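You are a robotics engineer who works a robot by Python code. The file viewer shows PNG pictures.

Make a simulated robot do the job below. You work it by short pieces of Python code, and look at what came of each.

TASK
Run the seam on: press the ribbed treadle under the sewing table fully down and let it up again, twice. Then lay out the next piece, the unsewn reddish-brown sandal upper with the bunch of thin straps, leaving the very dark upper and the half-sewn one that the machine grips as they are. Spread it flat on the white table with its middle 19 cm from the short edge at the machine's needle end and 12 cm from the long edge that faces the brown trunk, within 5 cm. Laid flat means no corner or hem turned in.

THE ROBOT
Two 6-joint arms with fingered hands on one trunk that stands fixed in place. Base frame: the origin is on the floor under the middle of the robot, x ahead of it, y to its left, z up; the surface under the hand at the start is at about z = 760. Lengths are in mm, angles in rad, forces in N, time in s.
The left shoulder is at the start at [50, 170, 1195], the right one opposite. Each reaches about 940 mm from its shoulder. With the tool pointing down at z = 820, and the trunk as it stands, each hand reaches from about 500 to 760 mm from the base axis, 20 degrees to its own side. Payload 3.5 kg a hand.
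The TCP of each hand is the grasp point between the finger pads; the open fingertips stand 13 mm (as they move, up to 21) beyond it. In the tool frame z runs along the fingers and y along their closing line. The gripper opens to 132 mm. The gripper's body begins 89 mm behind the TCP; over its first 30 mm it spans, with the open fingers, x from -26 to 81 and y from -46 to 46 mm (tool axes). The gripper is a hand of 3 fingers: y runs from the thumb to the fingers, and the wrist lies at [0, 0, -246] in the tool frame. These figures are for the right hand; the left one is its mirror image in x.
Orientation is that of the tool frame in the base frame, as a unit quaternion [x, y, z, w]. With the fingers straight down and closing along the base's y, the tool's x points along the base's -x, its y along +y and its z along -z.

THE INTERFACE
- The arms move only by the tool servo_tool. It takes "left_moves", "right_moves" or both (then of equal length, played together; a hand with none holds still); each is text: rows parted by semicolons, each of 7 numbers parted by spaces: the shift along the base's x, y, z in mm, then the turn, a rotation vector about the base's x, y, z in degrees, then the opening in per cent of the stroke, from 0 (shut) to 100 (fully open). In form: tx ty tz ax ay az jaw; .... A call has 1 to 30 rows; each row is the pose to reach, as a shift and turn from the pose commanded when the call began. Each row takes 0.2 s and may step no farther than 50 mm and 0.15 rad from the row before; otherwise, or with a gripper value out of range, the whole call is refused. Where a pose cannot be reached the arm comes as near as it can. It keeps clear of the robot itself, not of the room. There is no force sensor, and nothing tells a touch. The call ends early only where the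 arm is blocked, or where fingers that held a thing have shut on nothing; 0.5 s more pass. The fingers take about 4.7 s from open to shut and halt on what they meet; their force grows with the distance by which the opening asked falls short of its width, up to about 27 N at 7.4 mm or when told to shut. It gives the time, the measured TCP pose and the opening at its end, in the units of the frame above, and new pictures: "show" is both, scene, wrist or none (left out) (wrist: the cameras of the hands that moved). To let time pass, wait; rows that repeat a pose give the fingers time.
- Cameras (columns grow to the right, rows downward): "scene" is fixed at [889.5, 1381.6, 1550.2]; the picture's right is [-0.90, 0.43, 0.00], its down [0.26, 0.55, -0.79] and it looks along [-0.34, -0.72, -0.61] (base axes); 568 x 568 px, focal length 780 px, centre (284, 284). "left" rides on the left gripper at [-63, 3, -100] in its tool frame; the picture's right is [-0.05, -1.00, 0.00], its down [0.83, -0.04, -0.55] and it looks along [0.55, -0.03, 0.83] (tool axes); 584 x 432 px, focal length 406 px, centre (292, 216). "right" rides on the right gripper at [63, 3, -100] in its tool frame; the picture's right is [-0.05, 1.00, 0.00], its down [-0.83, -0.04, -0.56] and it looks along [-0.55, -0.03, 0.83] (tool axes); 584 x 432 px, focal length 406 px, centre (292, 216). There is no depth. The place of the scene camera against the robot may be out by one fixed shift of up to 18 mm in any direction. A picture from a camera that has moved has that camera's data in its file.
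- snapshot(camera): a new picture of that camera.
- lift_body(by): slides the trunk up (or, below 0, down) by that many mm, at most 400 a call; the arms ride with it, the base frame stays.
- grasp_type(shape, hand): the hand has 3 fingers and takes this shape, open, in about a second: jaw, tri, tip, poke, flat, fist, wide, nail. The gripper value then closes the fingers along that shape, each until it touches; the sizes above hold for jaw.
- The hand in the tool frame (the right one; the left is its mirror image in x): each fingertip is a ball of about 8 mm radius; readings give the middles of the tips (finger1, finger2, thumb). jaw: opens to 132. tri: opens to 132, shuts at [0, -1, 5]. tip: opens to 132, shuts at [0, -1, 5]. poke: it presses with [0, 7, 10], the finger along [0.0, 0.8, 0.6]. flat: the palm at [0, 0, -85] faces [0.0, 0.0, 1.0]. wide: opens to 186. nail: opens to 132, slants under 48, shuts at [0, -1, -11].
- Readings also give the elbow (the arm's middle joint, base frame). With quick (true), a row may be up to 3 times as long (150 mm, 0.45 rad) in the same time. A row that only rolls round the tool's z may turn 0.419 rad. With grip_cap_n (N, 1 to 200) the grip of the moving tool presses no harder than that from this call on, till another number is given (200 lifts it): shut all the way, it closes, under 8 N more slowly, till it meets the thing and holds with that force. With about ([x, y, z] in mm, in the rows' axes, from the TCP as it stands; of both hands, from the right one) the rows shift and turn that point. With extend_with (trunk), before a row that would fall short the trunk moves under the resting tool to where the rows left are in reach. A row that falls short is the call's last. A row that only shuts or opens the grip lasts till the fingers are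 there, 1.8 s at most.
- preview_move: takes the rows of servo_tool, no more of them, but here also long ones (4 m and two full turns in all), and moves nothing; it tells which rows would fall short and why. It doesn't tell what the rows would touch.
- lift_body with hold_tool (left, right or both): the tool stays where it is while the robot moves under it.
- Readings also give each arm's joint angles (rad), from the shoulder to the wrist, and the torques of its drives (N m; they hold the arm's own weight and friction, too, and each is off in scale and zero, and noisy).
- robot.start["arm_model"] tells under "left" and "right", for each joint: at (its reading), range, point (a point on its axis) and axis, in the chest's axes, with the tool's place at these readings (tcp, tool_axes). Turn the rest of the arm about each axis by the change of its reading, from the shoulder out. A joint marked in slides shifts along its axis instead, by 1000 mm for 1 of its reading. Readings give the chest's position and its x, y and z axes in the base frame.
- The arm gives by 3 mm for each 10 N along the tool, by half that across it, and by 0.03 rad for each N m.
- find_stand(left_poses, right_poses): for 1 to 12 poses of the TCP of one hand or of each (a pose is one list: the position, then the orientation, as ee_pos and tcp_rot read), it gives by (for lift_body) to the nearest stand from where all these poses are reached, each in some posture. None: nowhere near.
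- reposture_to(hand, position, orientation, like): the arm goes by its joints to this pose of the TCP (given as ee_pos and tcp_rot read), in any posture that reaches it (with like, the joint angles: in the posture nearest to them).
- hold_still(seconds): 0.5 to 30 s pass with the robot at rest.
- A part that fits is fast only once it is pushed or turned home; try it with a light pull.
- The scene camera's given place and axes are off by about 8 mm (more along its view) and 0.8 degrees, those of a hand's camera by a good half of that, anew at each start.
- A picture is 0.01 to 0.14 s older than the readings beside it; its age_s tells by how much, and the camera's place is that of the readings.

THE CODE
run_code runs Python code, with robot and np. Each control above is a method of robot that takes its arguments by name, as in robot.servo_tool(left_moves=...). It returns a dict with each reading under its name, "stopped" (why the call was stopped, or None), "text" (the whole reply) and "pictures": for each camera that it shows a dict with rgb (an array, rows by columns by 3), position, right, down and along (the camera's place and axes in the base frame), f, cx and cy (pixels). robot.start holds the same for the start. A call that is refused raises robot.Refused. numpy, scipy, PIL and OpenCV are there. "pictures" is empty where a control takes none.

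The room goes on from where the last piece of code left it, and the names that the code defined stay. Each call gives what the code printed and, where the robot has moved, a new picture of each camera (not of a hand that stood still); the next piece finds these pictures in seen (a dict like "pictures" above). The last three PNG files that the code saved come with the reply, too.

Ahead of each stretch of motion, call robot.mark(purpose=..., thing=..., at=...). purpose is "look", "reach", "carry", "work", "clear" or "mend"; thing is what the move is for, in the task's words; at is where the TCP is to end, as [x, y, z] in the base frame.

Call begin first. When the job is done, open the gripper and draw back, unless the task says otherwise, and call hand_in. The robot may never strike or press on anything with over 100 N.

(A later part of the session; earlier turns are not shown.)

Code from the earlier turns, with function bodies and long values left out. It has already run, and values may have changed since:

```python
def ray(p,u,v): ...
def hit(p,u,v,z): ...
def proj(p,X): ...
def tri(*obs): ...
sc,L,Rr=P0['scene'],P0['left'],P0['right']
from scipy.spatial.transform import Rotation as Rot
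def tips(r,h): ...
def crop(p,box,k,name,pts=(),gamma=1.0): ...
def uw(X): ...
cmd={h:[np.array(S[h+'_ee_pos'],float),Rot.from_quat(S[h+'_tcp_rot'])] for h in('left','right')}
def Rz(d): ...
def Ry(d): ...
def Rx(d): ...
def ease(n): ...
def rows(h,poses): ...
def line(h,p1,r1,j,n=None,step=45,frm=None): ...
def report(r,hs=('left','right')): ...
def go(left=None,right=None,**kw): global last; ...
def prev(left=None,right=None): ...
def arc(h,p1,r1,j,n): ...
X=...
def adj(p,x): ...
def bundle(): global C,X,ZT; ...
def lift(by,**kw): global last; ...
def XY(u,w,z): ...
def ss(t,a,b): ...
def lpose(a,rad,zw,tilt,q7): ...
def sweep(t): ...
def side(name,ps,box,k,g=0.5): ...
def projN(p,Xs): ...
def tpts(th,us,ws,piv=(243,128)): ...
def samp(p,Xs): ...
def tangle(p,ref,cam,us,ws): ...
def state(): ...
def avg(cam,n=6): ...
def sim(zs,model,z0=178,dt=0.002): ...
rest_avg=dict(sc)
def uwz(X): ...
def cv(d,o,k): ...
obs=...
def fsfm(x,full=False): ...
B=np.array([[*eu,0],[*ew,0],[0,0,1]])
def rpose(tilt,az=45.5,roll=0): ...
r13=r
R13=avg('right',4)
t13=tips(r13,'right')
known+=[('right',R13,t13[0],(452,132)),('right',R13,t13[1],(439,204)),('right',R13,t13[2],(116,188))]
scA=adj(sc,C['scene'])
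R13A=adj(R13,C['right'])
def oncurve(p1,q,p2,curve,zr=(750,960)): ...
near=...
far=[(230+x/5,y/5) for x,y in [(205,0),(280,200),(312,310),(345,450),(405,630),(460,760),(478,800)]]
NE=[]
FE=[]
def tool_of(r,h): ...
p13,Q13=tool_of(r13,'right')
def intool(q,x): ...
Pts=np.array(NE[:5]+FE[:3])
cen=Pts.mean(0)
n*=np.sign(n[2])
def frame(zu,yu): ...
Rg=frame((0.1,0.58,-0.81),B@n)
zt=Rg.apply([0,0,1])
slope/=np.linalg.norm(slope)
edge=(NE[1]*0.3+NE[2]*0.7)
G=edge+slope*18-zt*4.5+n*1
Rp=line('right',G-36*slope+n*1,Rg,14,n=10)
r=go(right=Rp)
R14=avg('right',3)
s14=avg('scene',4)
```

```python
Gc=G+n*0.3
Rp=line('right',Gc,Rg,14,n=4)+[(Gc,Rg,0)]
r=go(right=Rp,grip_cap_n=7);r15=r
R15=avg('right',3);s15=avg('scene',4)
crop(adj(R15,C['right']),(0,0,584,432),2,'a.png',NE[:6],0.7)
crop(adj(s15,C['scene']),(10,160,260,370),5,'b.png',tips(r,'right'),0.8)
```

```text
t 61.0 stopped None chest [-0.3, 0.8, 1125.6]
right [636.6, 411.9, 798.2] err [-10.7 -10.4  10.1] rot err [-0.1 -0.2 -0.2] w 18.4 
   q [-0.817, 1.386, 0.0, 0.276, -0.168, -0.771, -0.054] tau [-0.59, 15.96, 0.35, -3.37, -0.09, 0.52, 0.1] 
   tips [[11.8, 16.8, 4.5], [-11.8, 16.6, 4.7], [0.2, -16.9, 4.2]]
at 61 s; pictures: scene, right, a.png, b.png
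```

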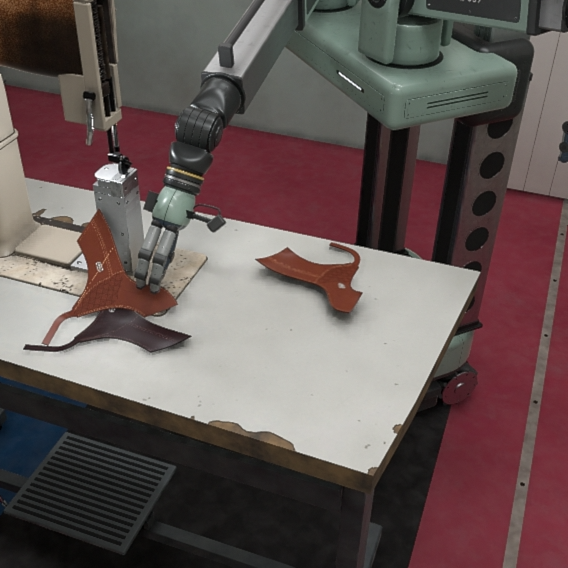

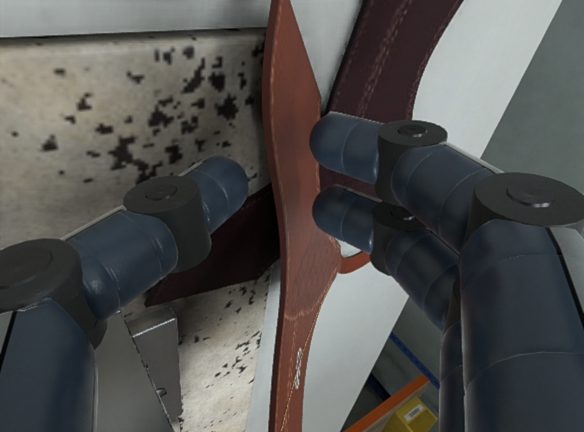

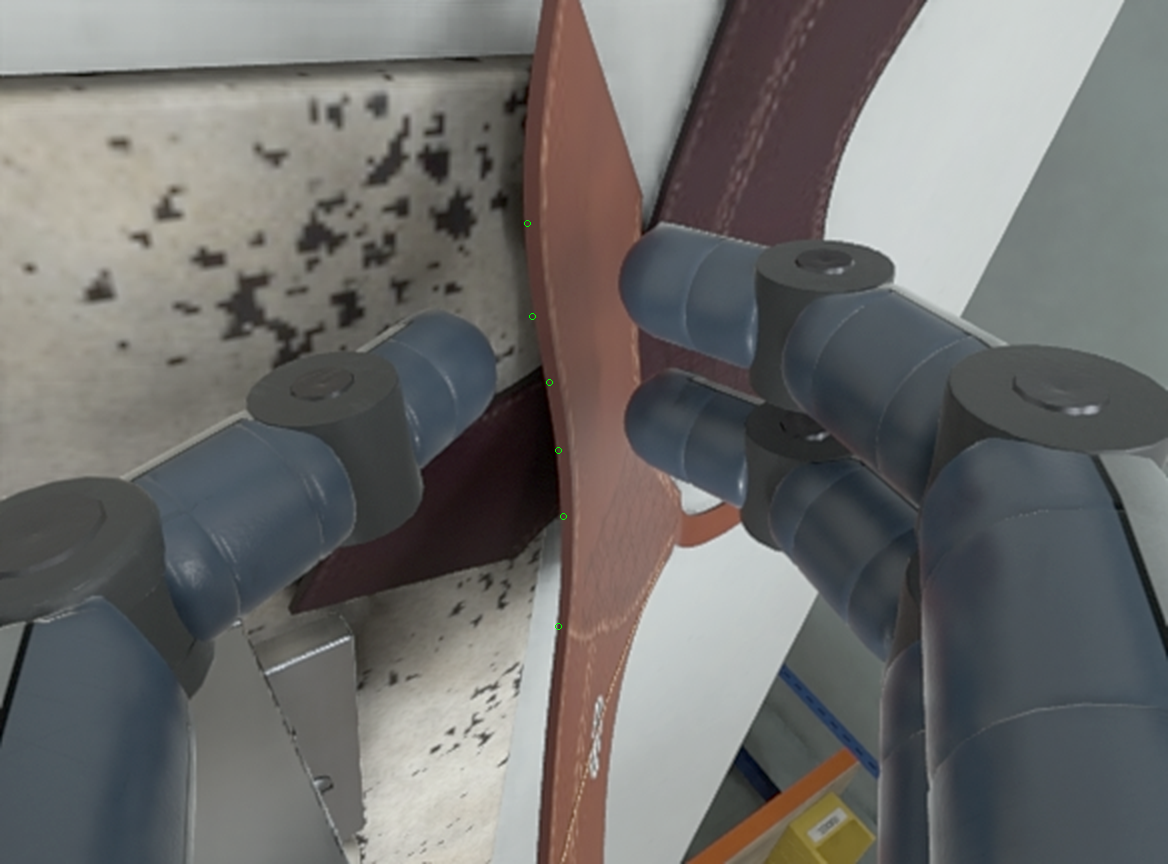

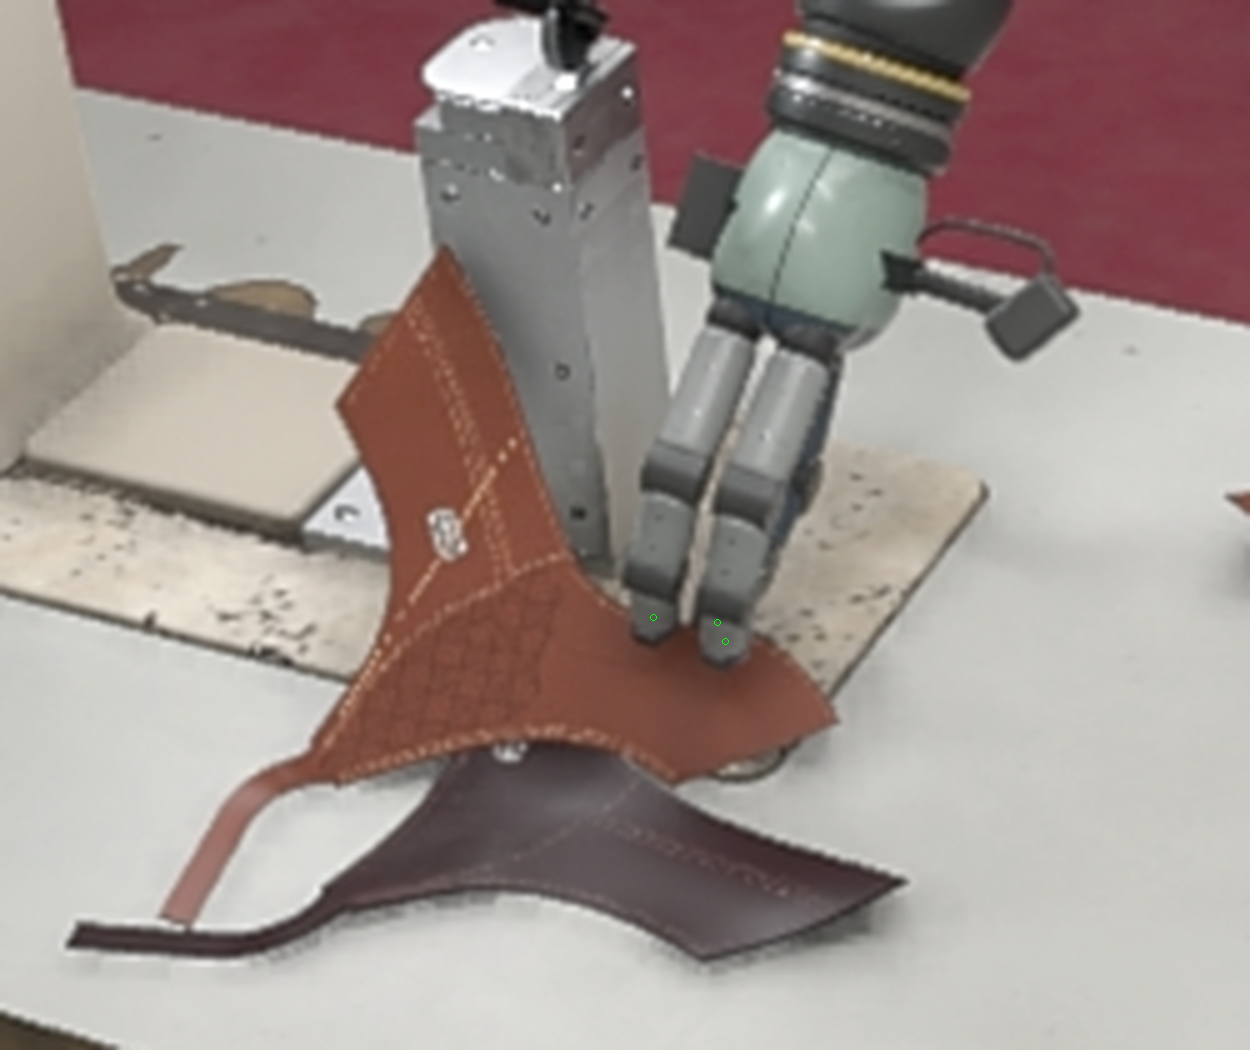

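```python
print(r15['text'][:400]); print([k for k in r15.keys()])
cmd['right']=[np.array(r15['right_ee_pos'],float),Rg]
Rg2=frame((0.1,0.675,-0.73),B@n);zt=Rg2.apply([0,0,1])
Gc=edge+slope*18-zt*4.5+n*1.0
Rp=line('right',Gc,Rg2,14,n=3)
prev(right=Rp)
for nm,v in [('tip',(0,-17,4)),('dj',(0,-28,-16)),('mj',(0,-46,-43))]: print(nm,uwz(Gc+Rg2.apply(v)))
```

```text
clock: 61.0
left_ee_pos: [-50.1, 598.2, 944.0]
left_tcp_rot: [-0.129, 0.992, -0.004, -0.001]
left_width: 96.1
left_shape: jaw
left_fingertips: [[-11.7, 56.9, 6.0], [12.3, 57.7, 4.8], [-0.7, -58.7, 3.9]]
left_joint angles: [1.798, 1.716, 0.0, 0.024, -0.003, -1.721, 0.031]
left_joint torques: [0.91, 7.96, -0.59, 3.91, 0.07, -0.11, -0.01]
left_elbow: [-24.9, 505.0, 1175.4]
right_ee_pos: [636.6, 411.9
['stopped', 'text', 'clock', 'left_ee_pos', 'left_tcp_rot', 'left_width', 'left_shape', 'left_fingertips', 'left_joint angles', 'left_joint torques', 'left_elbow', 'right_ee_pos', 'right_tcp_rot', 'right_width', 'right_shape', 'right_fingertips', 'right_joint angles', 'right_joint torques', 'right_elbow', 'right hand out of reach, approached as far as the arm can', "right joints allow a turn about the tool's z of", 'trunk travel left (down, up)', 'chest position', 'chest axes', 'pictures']
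every row is in reach
right fingertips at the last pose, as now bent (base frame): [[647.0, 443.0, 793.0], [665.0, 428.0, 798.0], [642.0, 412.0, 774.0]]
tip [479.9 271.7 773.6]
dj [480.1 250.1 781. ]
mj [481.  218.7 789. ]
at 61 s; pictures: scene
```

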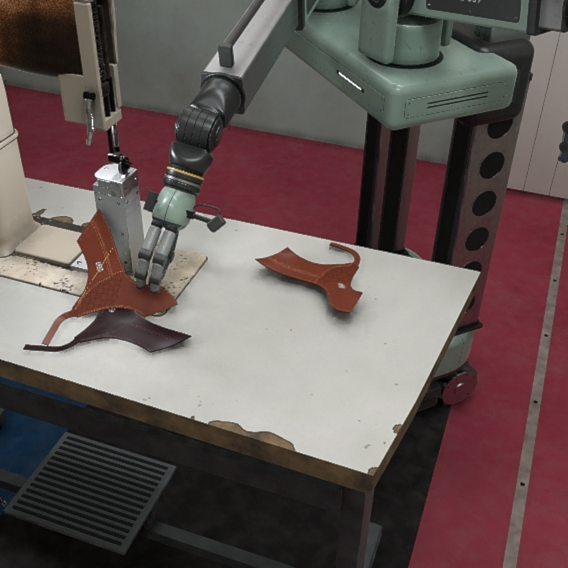

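```python
Gc=edge+slope*17-zt*4.5+n*1.5
Rp=line('right',Gc,Rg2,10.5,n=3)+[(Gc,Rg2,0)]
r=go(right=Rp,grip_cap_n=7);r15=r
R15=avg('right',3);s15=avg('scene',4)
crop(adj(R15,C['right']),(0,0,584,432),2,'a.png',NE[:6],0.7)
crop(adj(s15,C['scene']),(10,160,260,370),5,'b.png',tips(r,'right'),0.8)
```

```text
t 63.4 stopped None chest [-0.3, 0.8, 1125.6]
right [645.1, 422.6, 788.5] err [-1.3  1.  -0. ] rot err [ 0.2 -0.1 -0.2] w 0.0 
   q [-0.815, 1.34, 0.0, 0.272, -0.204, -0.602, -0.012] tau [-0.12, 16.01, 0.15, -5.04, -0.02, 0.43, 0.04] 
   tips [[12.4, 7.1, 7.1], [-11.4, 7.2, 7.5], [0.1, -9.0, 6.0]]
at 64 s; pictures: scene, right, a.png, b.png
```

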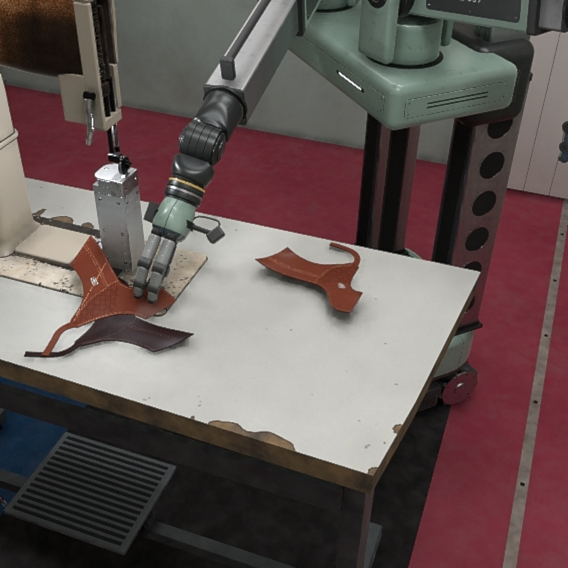

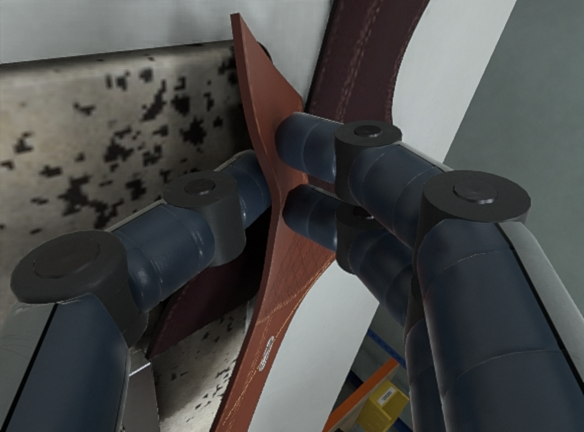

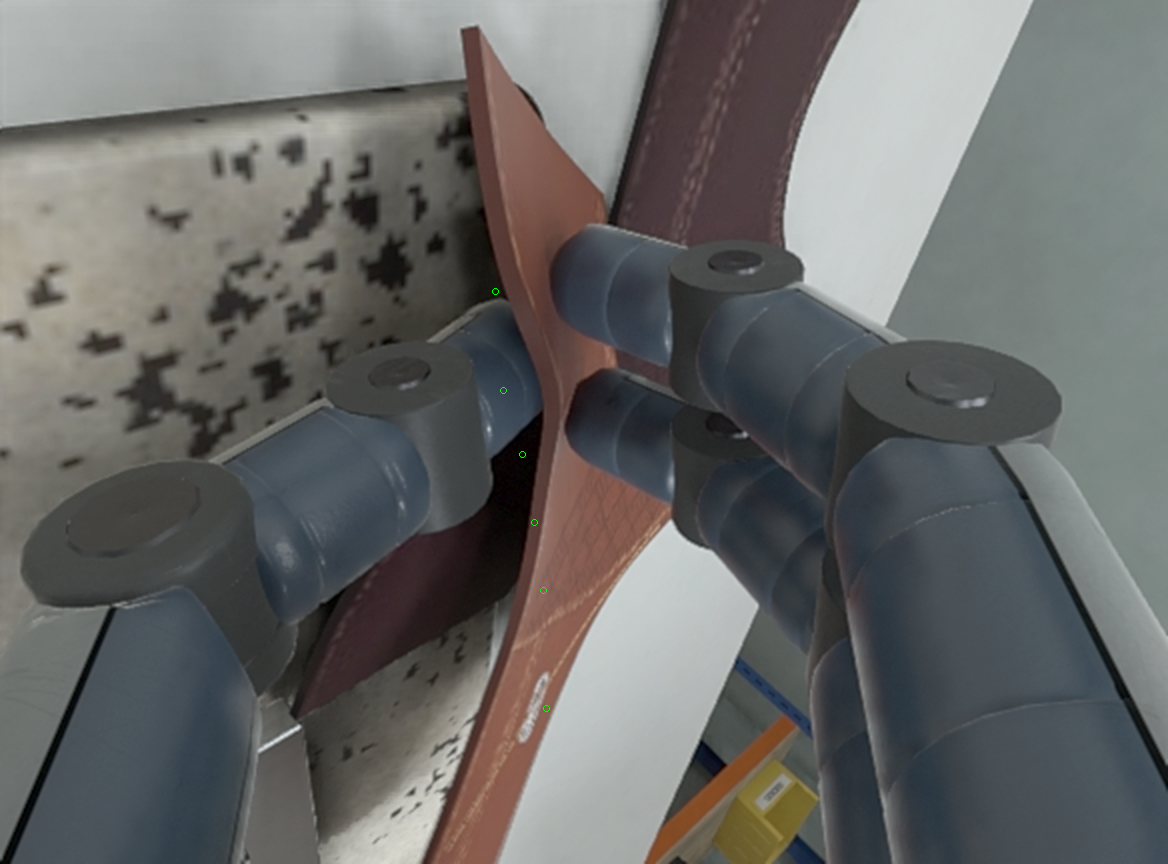

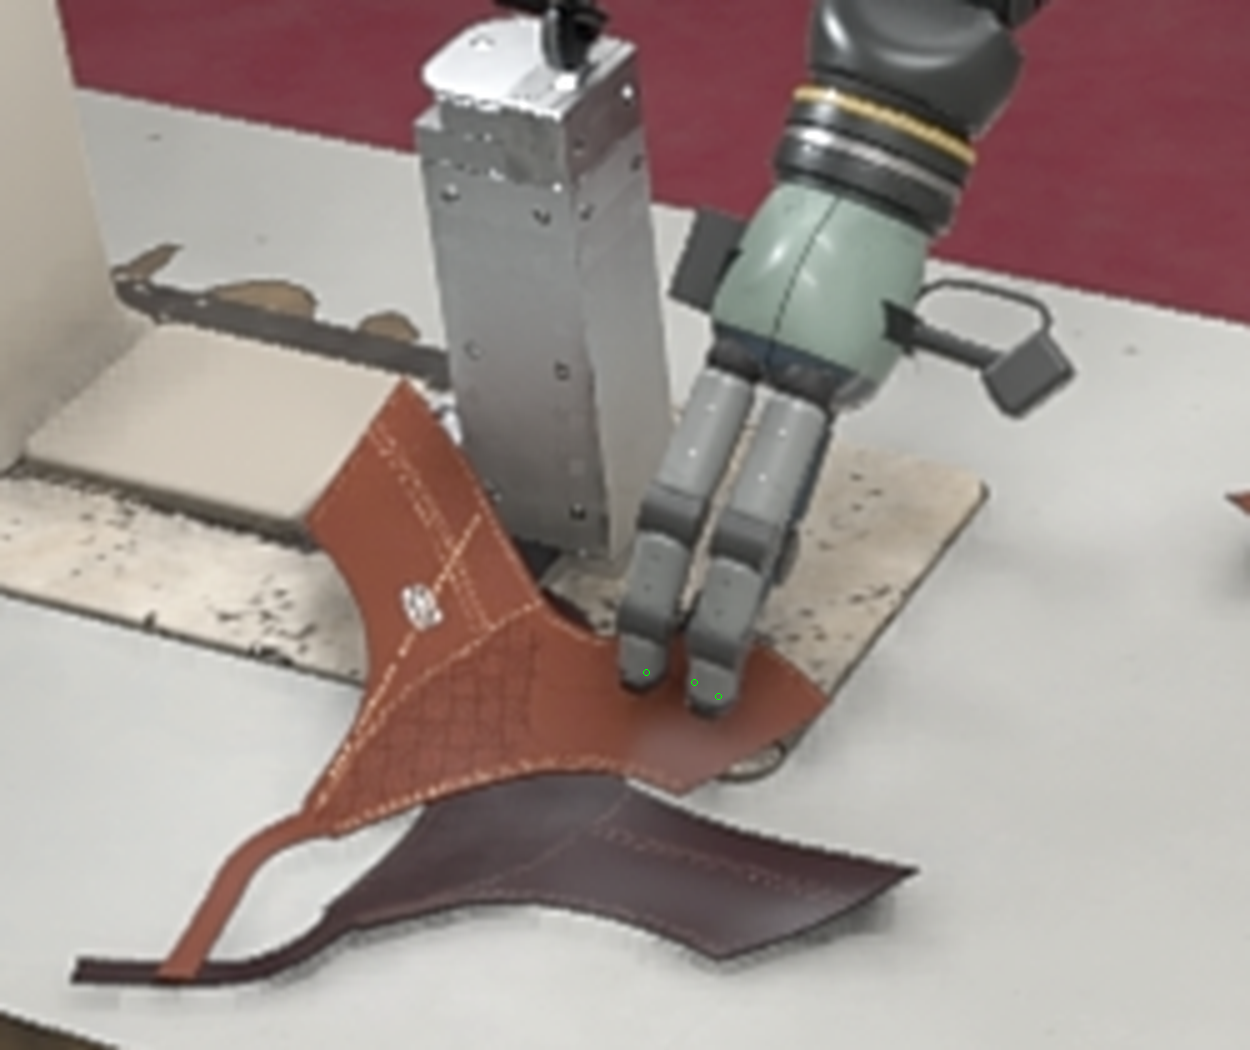

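```python
from scipy.interpolate import PchipInterpolator
def spline(h,way,ns):
    # way: list of (p,R,jaw); ns: rows per leg
    ps=[cmd[h][0]]+[np.array(w[0],float) for w in way];r0=cmd[h][1]
    rv=[np.zeros(3)]+[(w[1]*r0.inv()).as_rotvec() for w in way]
    T=np.r_[0,np.cumsum(ns)];Y=np.c_[ps,rv]
    f=PchipInterpolator(np.r_[-1,T,T[-1]+1],np.r_[Y[:1],Y,Y[-1:]])
    return [(f(t)[:3],Rot.from_rotvec(f(t)[3:])*r0,way[int(np.searchsorted(T,t))-1][2]) for t in range(1,T[-1]+1)]
Rh=frame((0.03,1,0.0),(-0.28,0,0.96))
Rp=spline('right',[(XY(466,281,822),Rg2,0),(XY(392,255,865),frame((0.0,0.8,-0.6),(-0.22,0.6,0.8)),0),(XY(405,122,940),Rh,0)],[4,6,12])
prev(right=Rp)
robot.mark(purpose='mend',thing='half-sewn upper, back under the roller foot',at=[float(x) for x in Rp[-1][0]])
r=go(right=Rp);r16=r
R16=avg('right',3);s16=avg('scene',4)
crop(adj(R16,C['right']),(0,0,584,432),2,'a.png',(),0.7)
side('b.png',[rest_avg,s16],(80,100,280,260),4,0.8)
```

```text
right hand would fall short: row 21, 22 (row 21: the arm would meet the robot's body; short by 8.0 mm and 0.035 rad; the last pose is in reach with the trunk moved by -50.0 mm; with extend_with the robot looks for a place from which the rows are in reach)
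right fingertips at the last pose, as now bent (base frame): [[480.0, 373.0, 944.0], [495.0, 357.0, 952.0], [490.0, 361.0, 932.0]]
t 68.5 stopped None chest [-0.4, 0.7, 1125.6]
right [488.7, 366.8, 934.9] err [ 4.4  8.7 -5.1] rot err [-1.4  2.3  0.2] w 0.0 
   q [-0.948, 1.19, 0.0, 0.065, -2.641, -0.377, 2.405] tau [-0.63, 10.86, 0.03, -8.49, -0.17, -1.11, 0.09] 
   tips [[12.2, 8.2, 6.9], [-12.0, 6.5, 7.3], [-0.4, -8.5, 4.5]]
at 69 s; pictures: scene, right, a.png, b.png
```

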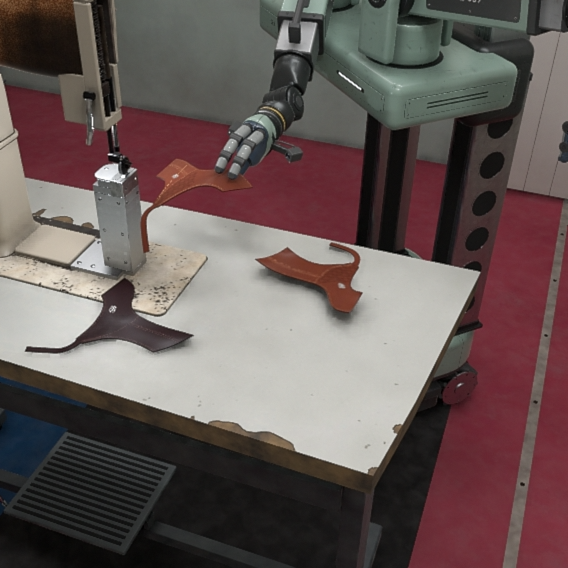

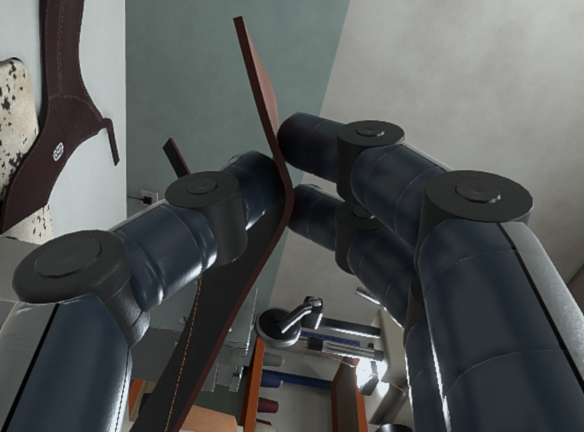

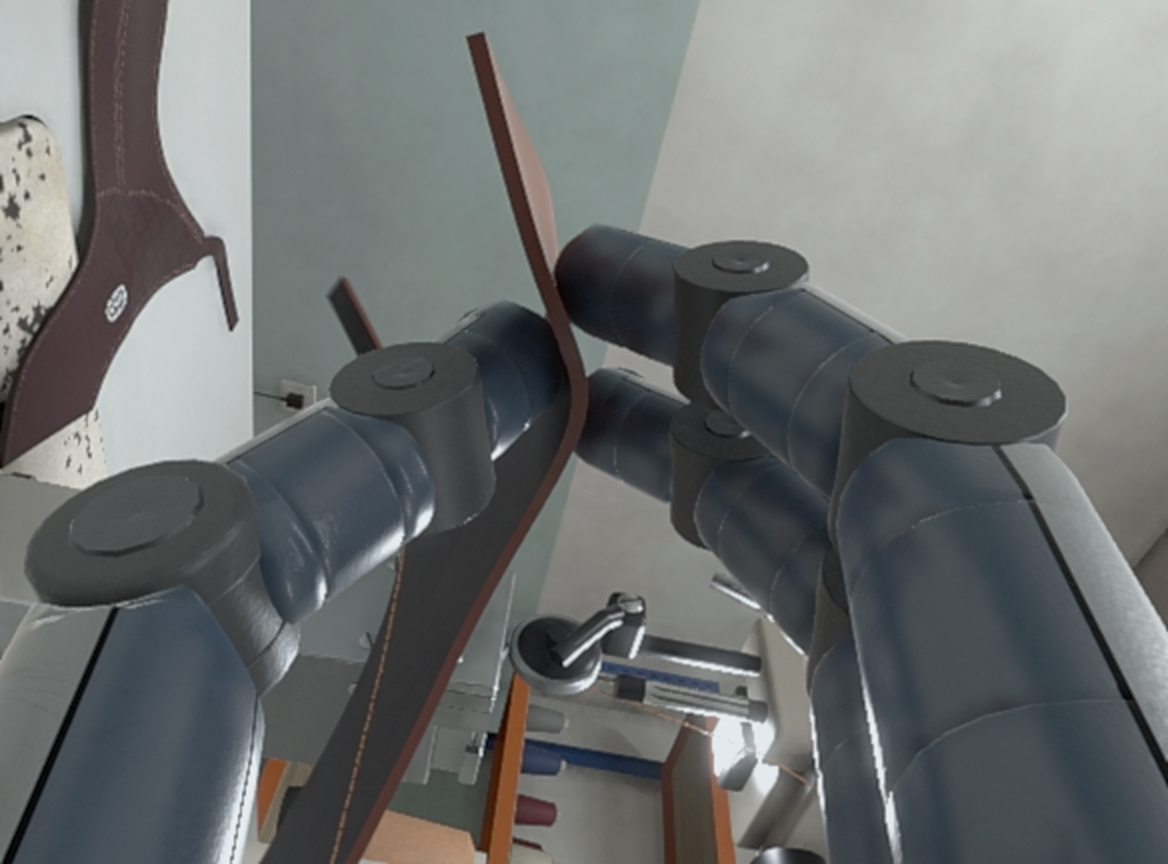

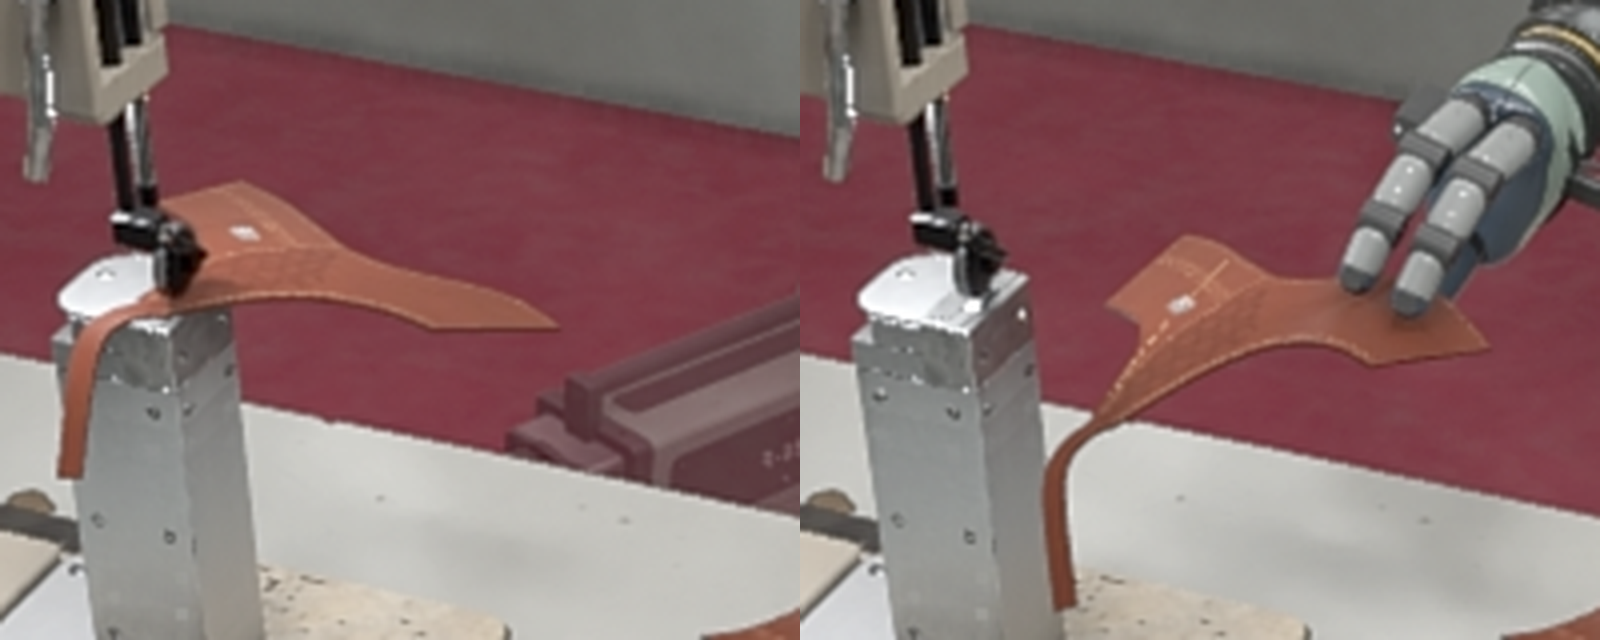

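```python
cmd['right']=list(tool_of(r16,'right'))
R16A=adj(R16,C['right'])
p16,Q16=tool_of(r16,'right');grip=p16+Q16.apply([0,0,6]);print('grip',uwz(grip),np.round(B@Q16.as_matrix(),2).tolist())
near16=[(x/2,y/2) for x,y in [(483,35),(555,285),(585,370),(580,435),(530,520),(480,610),(420,730),(355,860),(290,990)]]
S_=lambda x,y:(80+(x-800)/4,100+y/4)
for q in [(1490,349),(1320,283),(1295,283),(1270,277),(1235,255),(1210,240)]: print(q,[uwz(v) if i==0 else v for i,v in enumerate(oncurve(scA,S_(*q),R16A,near16))])
print('tip',uwz(tri((scA,*S_(1063,607)),(R16A,168.5,142.5))[0]))
for nm,q in dict(e=(1113,424),root=(1092,414),logo=(1182,304),a=(1185,236),b=(1106,303),mid=(1200,364),mid2=(1290,343),d=(1372,366)).items():
    print(nm,[(z,uw(hit(scA,*S_(*q),z)).round().tolist(),round(np.linalg.norm(hit(scA,*S_(*q),z)-grip))) for z in (870,885,900,915,930)])
g0=edge+slope*18
Pl=np.array(NE[3:7]+FE[2:]);c2=Pl.mean(0);n2=np.linalg.svd(Pl-c2)[2][2]
def onpl(q):
    o,d=ray(scA,*q);return o+d*((c2-o)@n2)/(d@n2)
flat={nm:onpl(q) for nm,q in obs['now'].items()}
for nm in flat: print(nm,uwz(flat[nm]),round(np.linalg.norm(flat[nm]-g0)))
crop(R16,(220,280,340,370),10,'a.png',(),0.7)
print('roller bottom',[ (uwz(t[0]),t[1]) for t in [tri((R16A,255.5,325),(R13A,395+400/8,270+445/8)),tri((R16A,255.5,325),(scA,123.7,173.3))]])
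for nm,a,b in [('dark then',(25,336),(186,342)),('dark now',(26,349),(193,335))]:
    p,q=uw(hit(scA,*a,763)),uw(hit(scA,*b,770));print(nm,(p+q)/2,np.degrees(np.arctan2(*(p-q)[::-1])))
```

```text
grip [402.1 137.3 934.6] [[-0.96, -0.27, 0.03], [0.01, 0.05, 1.0], [-0.27, 0.96, -0.05]]
(1490, 349) [array([360.3, 128.5, 919. ]), np.float64(1.0)]
(1320, 283) [array([428.8, 135.8, 938. ]), np.float64(0.1)]
(1295, 283) [array([440. , 134.9, 935.2]), np.float64(0.3)]
(1270, 277) [array([455.2, 125.9, 930.2]), np.float64(0.3)]
(1235, 255) [array([485.9,  94.5, 918.2]), np.float64(0.2)]
(1210, 240) [array([501.8,  84.9, 917.2]), np.float64(11.3)]
tip [473.5 277.9 863.7]
e [(870, [511.0, 162.0], 129), (885, [499.0, 183.0], 118), (900, [487.0, 205.0], 114), (915, [475.0, 227.0], 117), (930, [462.0, 248.0], 127)]
root [(870, [523.0, 158.0], 138), (885, [510.0, 180.0], 126), (900, [498.0, 201.0], 120), (915, [485.0, 223.0], 121), (930, [473.0, 245.0], 129)]
logo [(870, [529.0, 62.0], 161), (885, [516.0, 86.0], 134), (900, [503.0, 110.0], 110), (915, [491.0, 134.0], 91), (930, [478.0, 158.0], 79)]
a [(870, [555.0, 6.0], 211), (885, [541.0, 32.0], 182), (900, [528.0, 57.0], 154), (915, [515.0, 82.0], 127), (930, [502.0, 107.0], 104)]
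b [(870, [559.0, 74.0], 182), (885, [546.0, 97.0], 157), (900, [533.0, 121.0], 136), (915, [519.0, 145.0], 119), (930, [506.0, 168.0], 109)]
mid [(870, [499.0, 106.0], 121), (885, [488.0, 129.0], 99), (900, [476.0, 151.0], 82), (915, [464.0, 174.0], 74), (930, [452.0, 197.0], 78)]
mid2 [(870, [472.0, 76.0], 113), (885, [461.0, 100.0], 85), (900, [449.0, 123.0], 60), (915, [438.0, 147.0], 42), (930, [426.0, 170.0], 41)]
d [(870, [432.0, 81.0], 91), (885, [422.0, 104.0], 63), (900, [411.0, 128.0], 37), (915, [401.0, 151.0], 24), (930, [390.0, 175.0], 40)]
a [588.1 214.2 877.6] 162
b [603.6 263.6 843.3] 142
logo [558.4 279.  814.9] 88
c [429.  273.5 773.6] 50
d [468.9 306.  761.5] 32
e [565.2 346.3 763.1] 110
g [520.7 268.7 809.9] 53
h [454.8 263.5 790.8] 31
k [537.1 281.2 805.6] 64
roller bottom [(array([536.5, 194.7, 943.9]), [0.9, 0.9]), (array([544.5, 200.6, 943.8]), [0.6, 0.6])]
dark then [497.5 379.6] 15.817334538389378
dark now [486.9 382.7] 26.391615142054327
at 69 s; pictures: a.png
```

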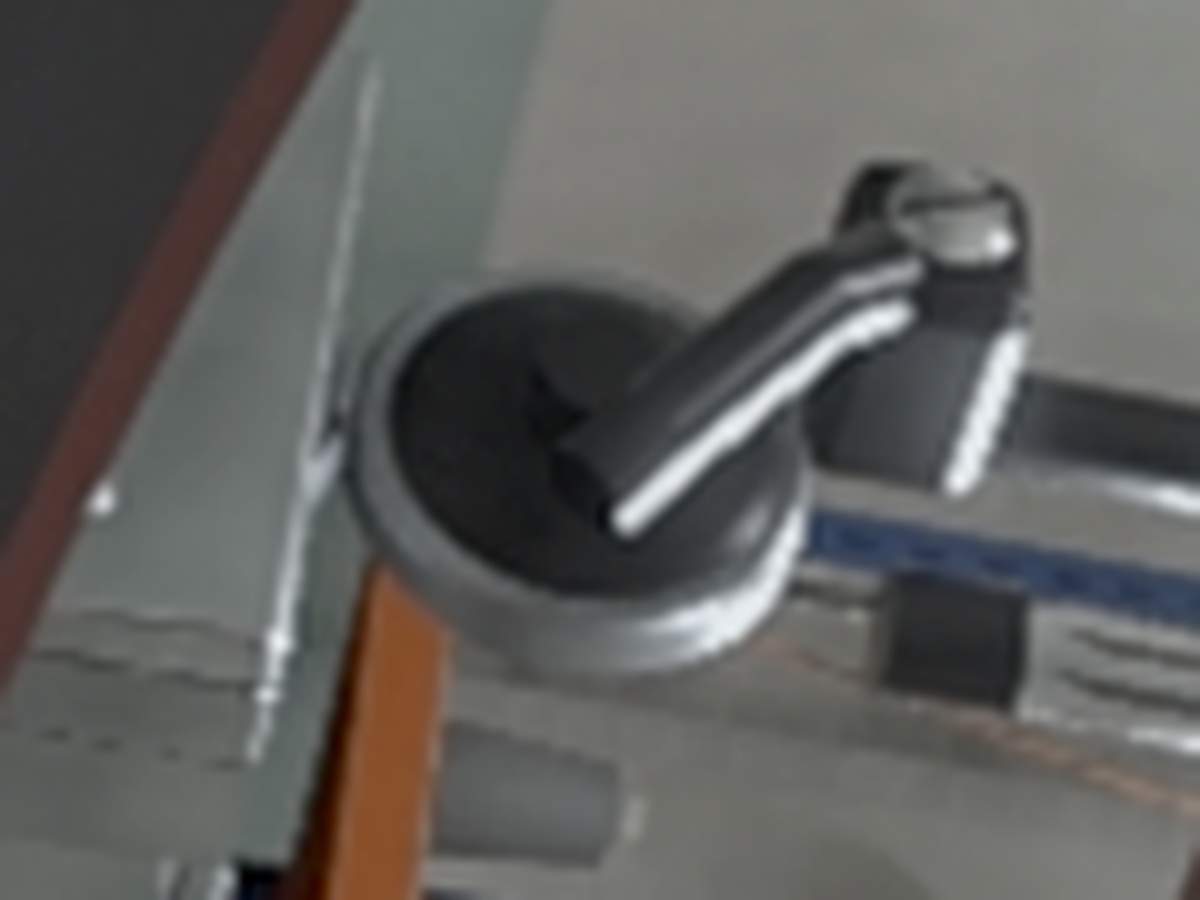

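```python
r=lift(-120,hold_tool='both')
def Ruw(a,b,c): return Rot.from_rotvec(np.radians(c)*B[2])*Rot.from_rotvec(np.radians(a)*B[0])*Rot.from_rotvec(np.radians(b)*B[1])
cmd['right']=list(tool_of(r,'right'))
Rn=Ruw(11,-22,-7)*Q16
Rp=line('right',XY(401,156,938)-Rn.apply([0,0,6]),Rn,0,n=6)
pv=robot.preview_move(right_moves=rows('right',Rp+[(Rp[-1][0]+45*B[0],Rn,0)]))['text'];print(pv)
if 'every row' in pv:
    r=go(right=Rp);r17=r
    R17=avg('right',3);s17=avg('scene',4)
    crop(adj(R17,C['right']),(0,0,584,432),2,'a.png',(),0.7)
    side('b.png',[rest_avg,s17],(80,110,240,260),5,0.8)
```

```text
t 71.1 stopped None chest [0.6, 0.4, 1010.3]
left [-50.1, 598.1, 944.4] err [-1.1 -0.6  4.6] rot err [-0.3 -0.  -0.2] w 96.1 
   q [1.798, 1.962, 0.0, 0.054, -0.002, -1.965, 0.03] tau [0.93, 7.84, -0.66, 11.91, 0.08, -0.15, 0.01] 
   tips [[-11.7, 56.9, 6.0], [12.3, 57.7, 4.8], [-0.7, -58.7, 3.9]]
right [488.3, 366.5, 935.4] err [-0.4 -0.3  0.5] rot err [-0.1  0.1 -0. ] w 0.0 
   q [-0.948, 1.431, 0.0, 0.033, -2.047, -0.201, 1.791] tau [-0.39, 11.8, 0.31, -3.05, -0.15, -0.59, 0.05] 
   tips [[12.2, 8.2, 6.9], [-12.0, 6.5, 7.3], [-0.4, -8.5, 4.5]]
every row is in reach
right fingertips at the last pose, as now bent (base frame): [[530.0, 366.0, 937.0], [540.0, 348.0, 950.0], [541.0, 349.0, 931.0]]
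t 72.9 stopped None chest [0.6, 0.4, 1010.3]
right [502.8, 381.6, 936.5] err [ 2.3 -0.  -0.6] rot err [0.2 0.2 0.1] w 0.0 
   q [-1.011, 1.344, 0.0, 0.073, -2.349, -0.538, 1.717] tau [-0.63, 11.85, 0.11, -4.67, -0.36, -0.88, 0.03] 
   tips [[12.2, 8.2, 6.9], [-12.0, 6.5, 7.3], [-0.4, -8.5, 4.5]]
at 73 s; pictures: scene, right, a.png, b.png
```

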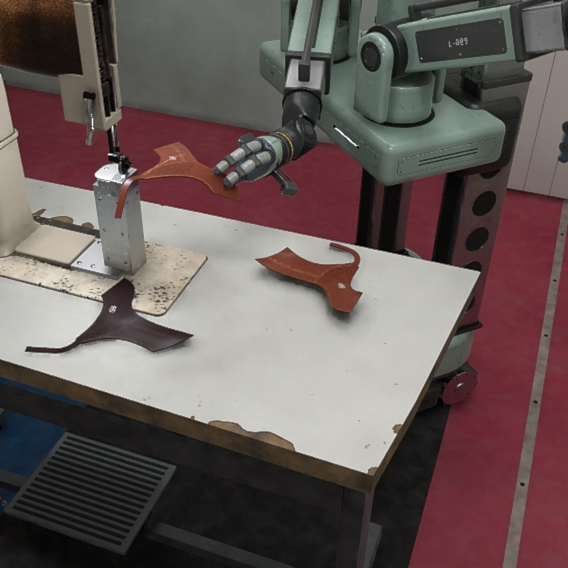

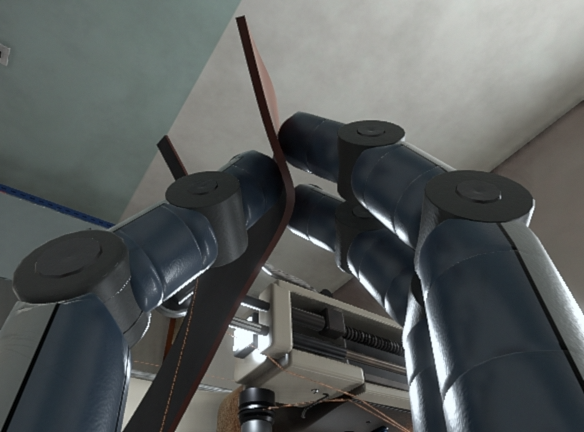

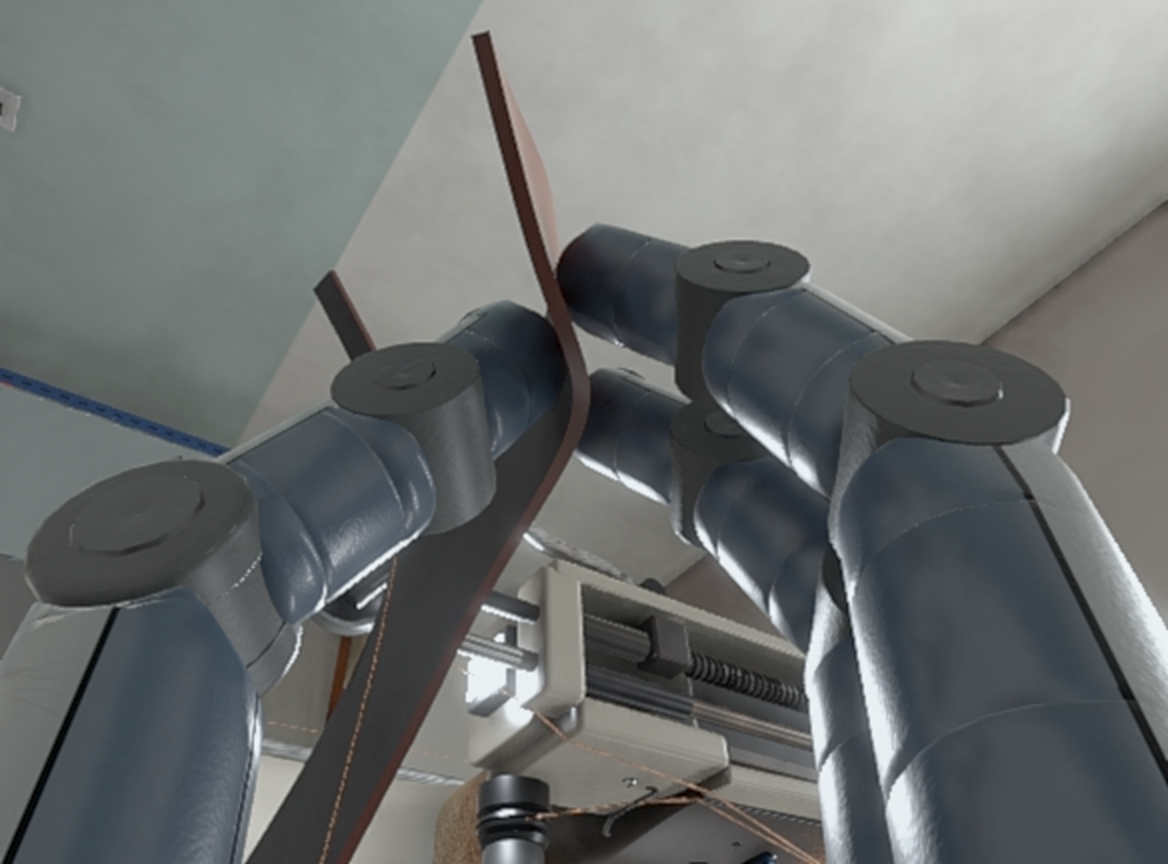

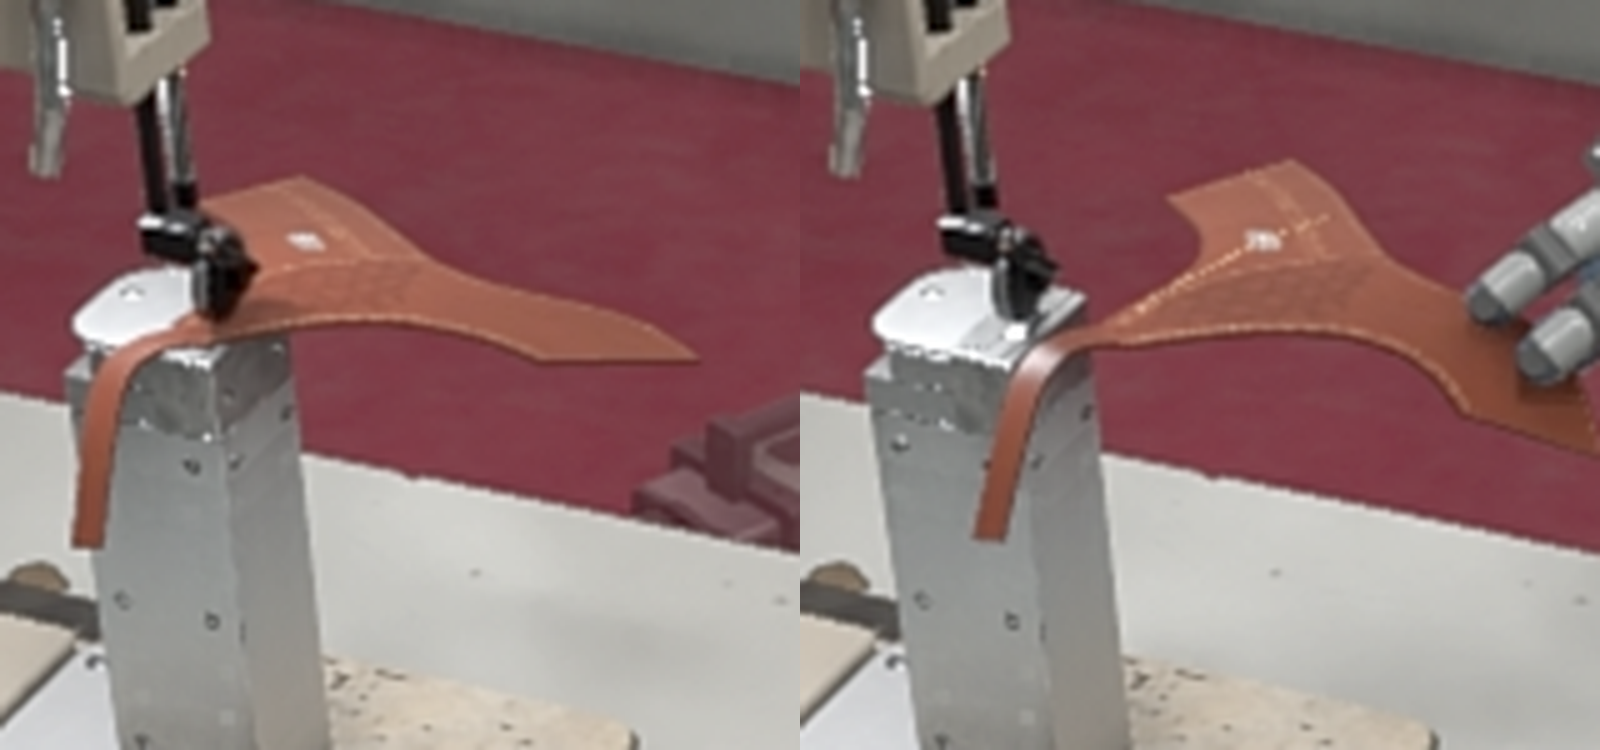

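```python
R17A=adj(R17,C['right']);p17,Q17=tool_of(r17,'right');grip=p17+Q17.apply([0,0,6]);print('grip',uwz(grip))
S_=lambda x,y:(80+(x-800)/5,110+y/5)
tp=tri((scA,*S_(990,540)),(R17A,162,140));print('tip',uwz(tp[0]),tp[1])
for nm,q in dict(e=(1122,348),root=(1095,326),logo=(1263,240),a=(1294,159),b=(1168,198)).items():
    print(nm,[(z,uw(hit(scA,*S_(*q),z)).round().tolist(),round(np.linalg.norm(hit(scA,*S_(*q),z)-grip))) for z in (930,935,940,945,950,955)])
st=[(x/2,y/2) for x,y in [(397,520),(394,560),(382,630),(365,700),(345,780),(325,860)]]
for q in [(1160,292),(1190,275),(1225,258),(1263,240),(1300,224)]:
    v=oncurve(scA,S_(*q),R17A,st,(880,990));print('stitch',uwz(v[0]),v[1],proj(R17A,v[0]))
def camof(h,p,Q):
    s=-1 if h=='left' else 1
    return dict(position=p+Q.apply([63*s,3,-100]),right=Q.apply([-0.05,s,0]),down=Q.apply([-0.83*s,-0.04,-0.555]),along=Q.apply([-0.555*s,-0.03,0.83]),f=406,cx=292,cy=216)
U={'c1':X['c1'],'c2':X['c2'],'logo':X['logo'],'strap':X['strap'],'a':hit(scA,255,259.5,790),'b':hit(scA,287.5,247,790),'g':hit(scA,315,282.5,775)}
for k_,v in U.items(): print(k_,uwz(v))
```

```text
grip [402.6 157.6 937.4]
tip [509.  286.5 920.8] [0.0, 0.0]
e [(930, [518.0, 186.0], 119), (935, [513.0, 194.0], 117), (940, [509.0, 201.0], 115), (945, [504.0, 209.0], 114), (950, [500.0, 217.0], 115), (955, [495.0, 225.0], 116)]
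root [(930, [532.0, 177.0], 131), (935, [528.0, 185.0], 128), (940, [523.0, 192.0], 125), (945, [518.0, 200.0], 123), (950, [514.0, 208.0], 123), (955, [509.0, 216.0], 122)]
logo [(930, [509.0, 106.0], 118), (935, [504.0, 114.0], 110), (940, [500.0, 123.0], 103), (945, [495.0, 131.0], 97), (950, [491.0, 140.0], 91), (955, [486.0, 148.0], 86)]
a [(930, [524.0, 50.0], 162), (935, [520.0, 59.0], 153), (940, [515.0, 68.0], 144), (945, [511.0, 77.0], 135), (950, [506.0, 86.0], 127), (955, [501.0, 95.0], 119)]
b [(930, [551.0, 91.0], 162), (935, [546.0, 100.0], 154), (940, [541.0, 108.0], 147), (945, [536.0, 117.0], 140), (950, [531.0, 125.0], 133), (955, [527.0, 134.0], 127)]
stitch [500.8 189.3 954.8] 0.2 [197.5 271.7]
stitch [497.9 175.1 954. ] 0.2 [195.1 292.4]
stitch [494.4 158.4 952.2] 0.2 [190.2 319.5]
stitch [491.2 138.8 949.5] 0.3 [180.9 357.7]
stitch [487.7 119.7 946.5] 0.1 [169.3 402.6]
c1 [161.4 164.  791.2]
c2 [167.6 219.9 791.4]
logo [201.6 142.5 778.1]
strap [257.9  18.6 767.4]
a [352.1 139.6 790. ]
b [314.1  85.6 790. ]
g [245.6 144.9 775. ]
at 73 s; pictures: none, as the robot has not moved
```

```python
def shift(h,du,dw,dz,j=0,n=3,R=None): return line(h,cmd[h][0]+B.T@np.array([du,dw,dz],float),R,j,n=n)
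robot.mark(purpose='mend',thing='half-sewn upper, back under the roller foot',at=[float(x) for x in cmd['right'][0]+B.T@np.array([46,12,-12.])])
r=go(right=shift('right',28,12,-8,n=5));r18=r
R18=avg('right',3);s18=avg('scene',6)
crop(adj(R18,C['right']),(0,0,584,432),2,'a.png',(),0.7)
side('b.png',[rest_avg,s18],(90,135,180,225),9,0.8)
```

```text
t 74.4 stopped None chest [0.6, 0.4, 1010.3]
right [528.8, 370.3, 929.6] err [-0.1 -0.3  0.5] rot err [0.2 0.2 0.1] w 0.0 
   q [-0.948, 1.33, 0.0, 0.082, -2.459, -0.508, 1.826] tau [0.12, 11.87, 0.4, -4.93, -0.35, -0.85, 0.08] 
   tips [[12.2, 8.2, 6.9], [-12.0, 6.5, 7.3], [-0.4, -8.5, 4.5]]
at 75 s; pictures: scene, right, a.png, b.png
```

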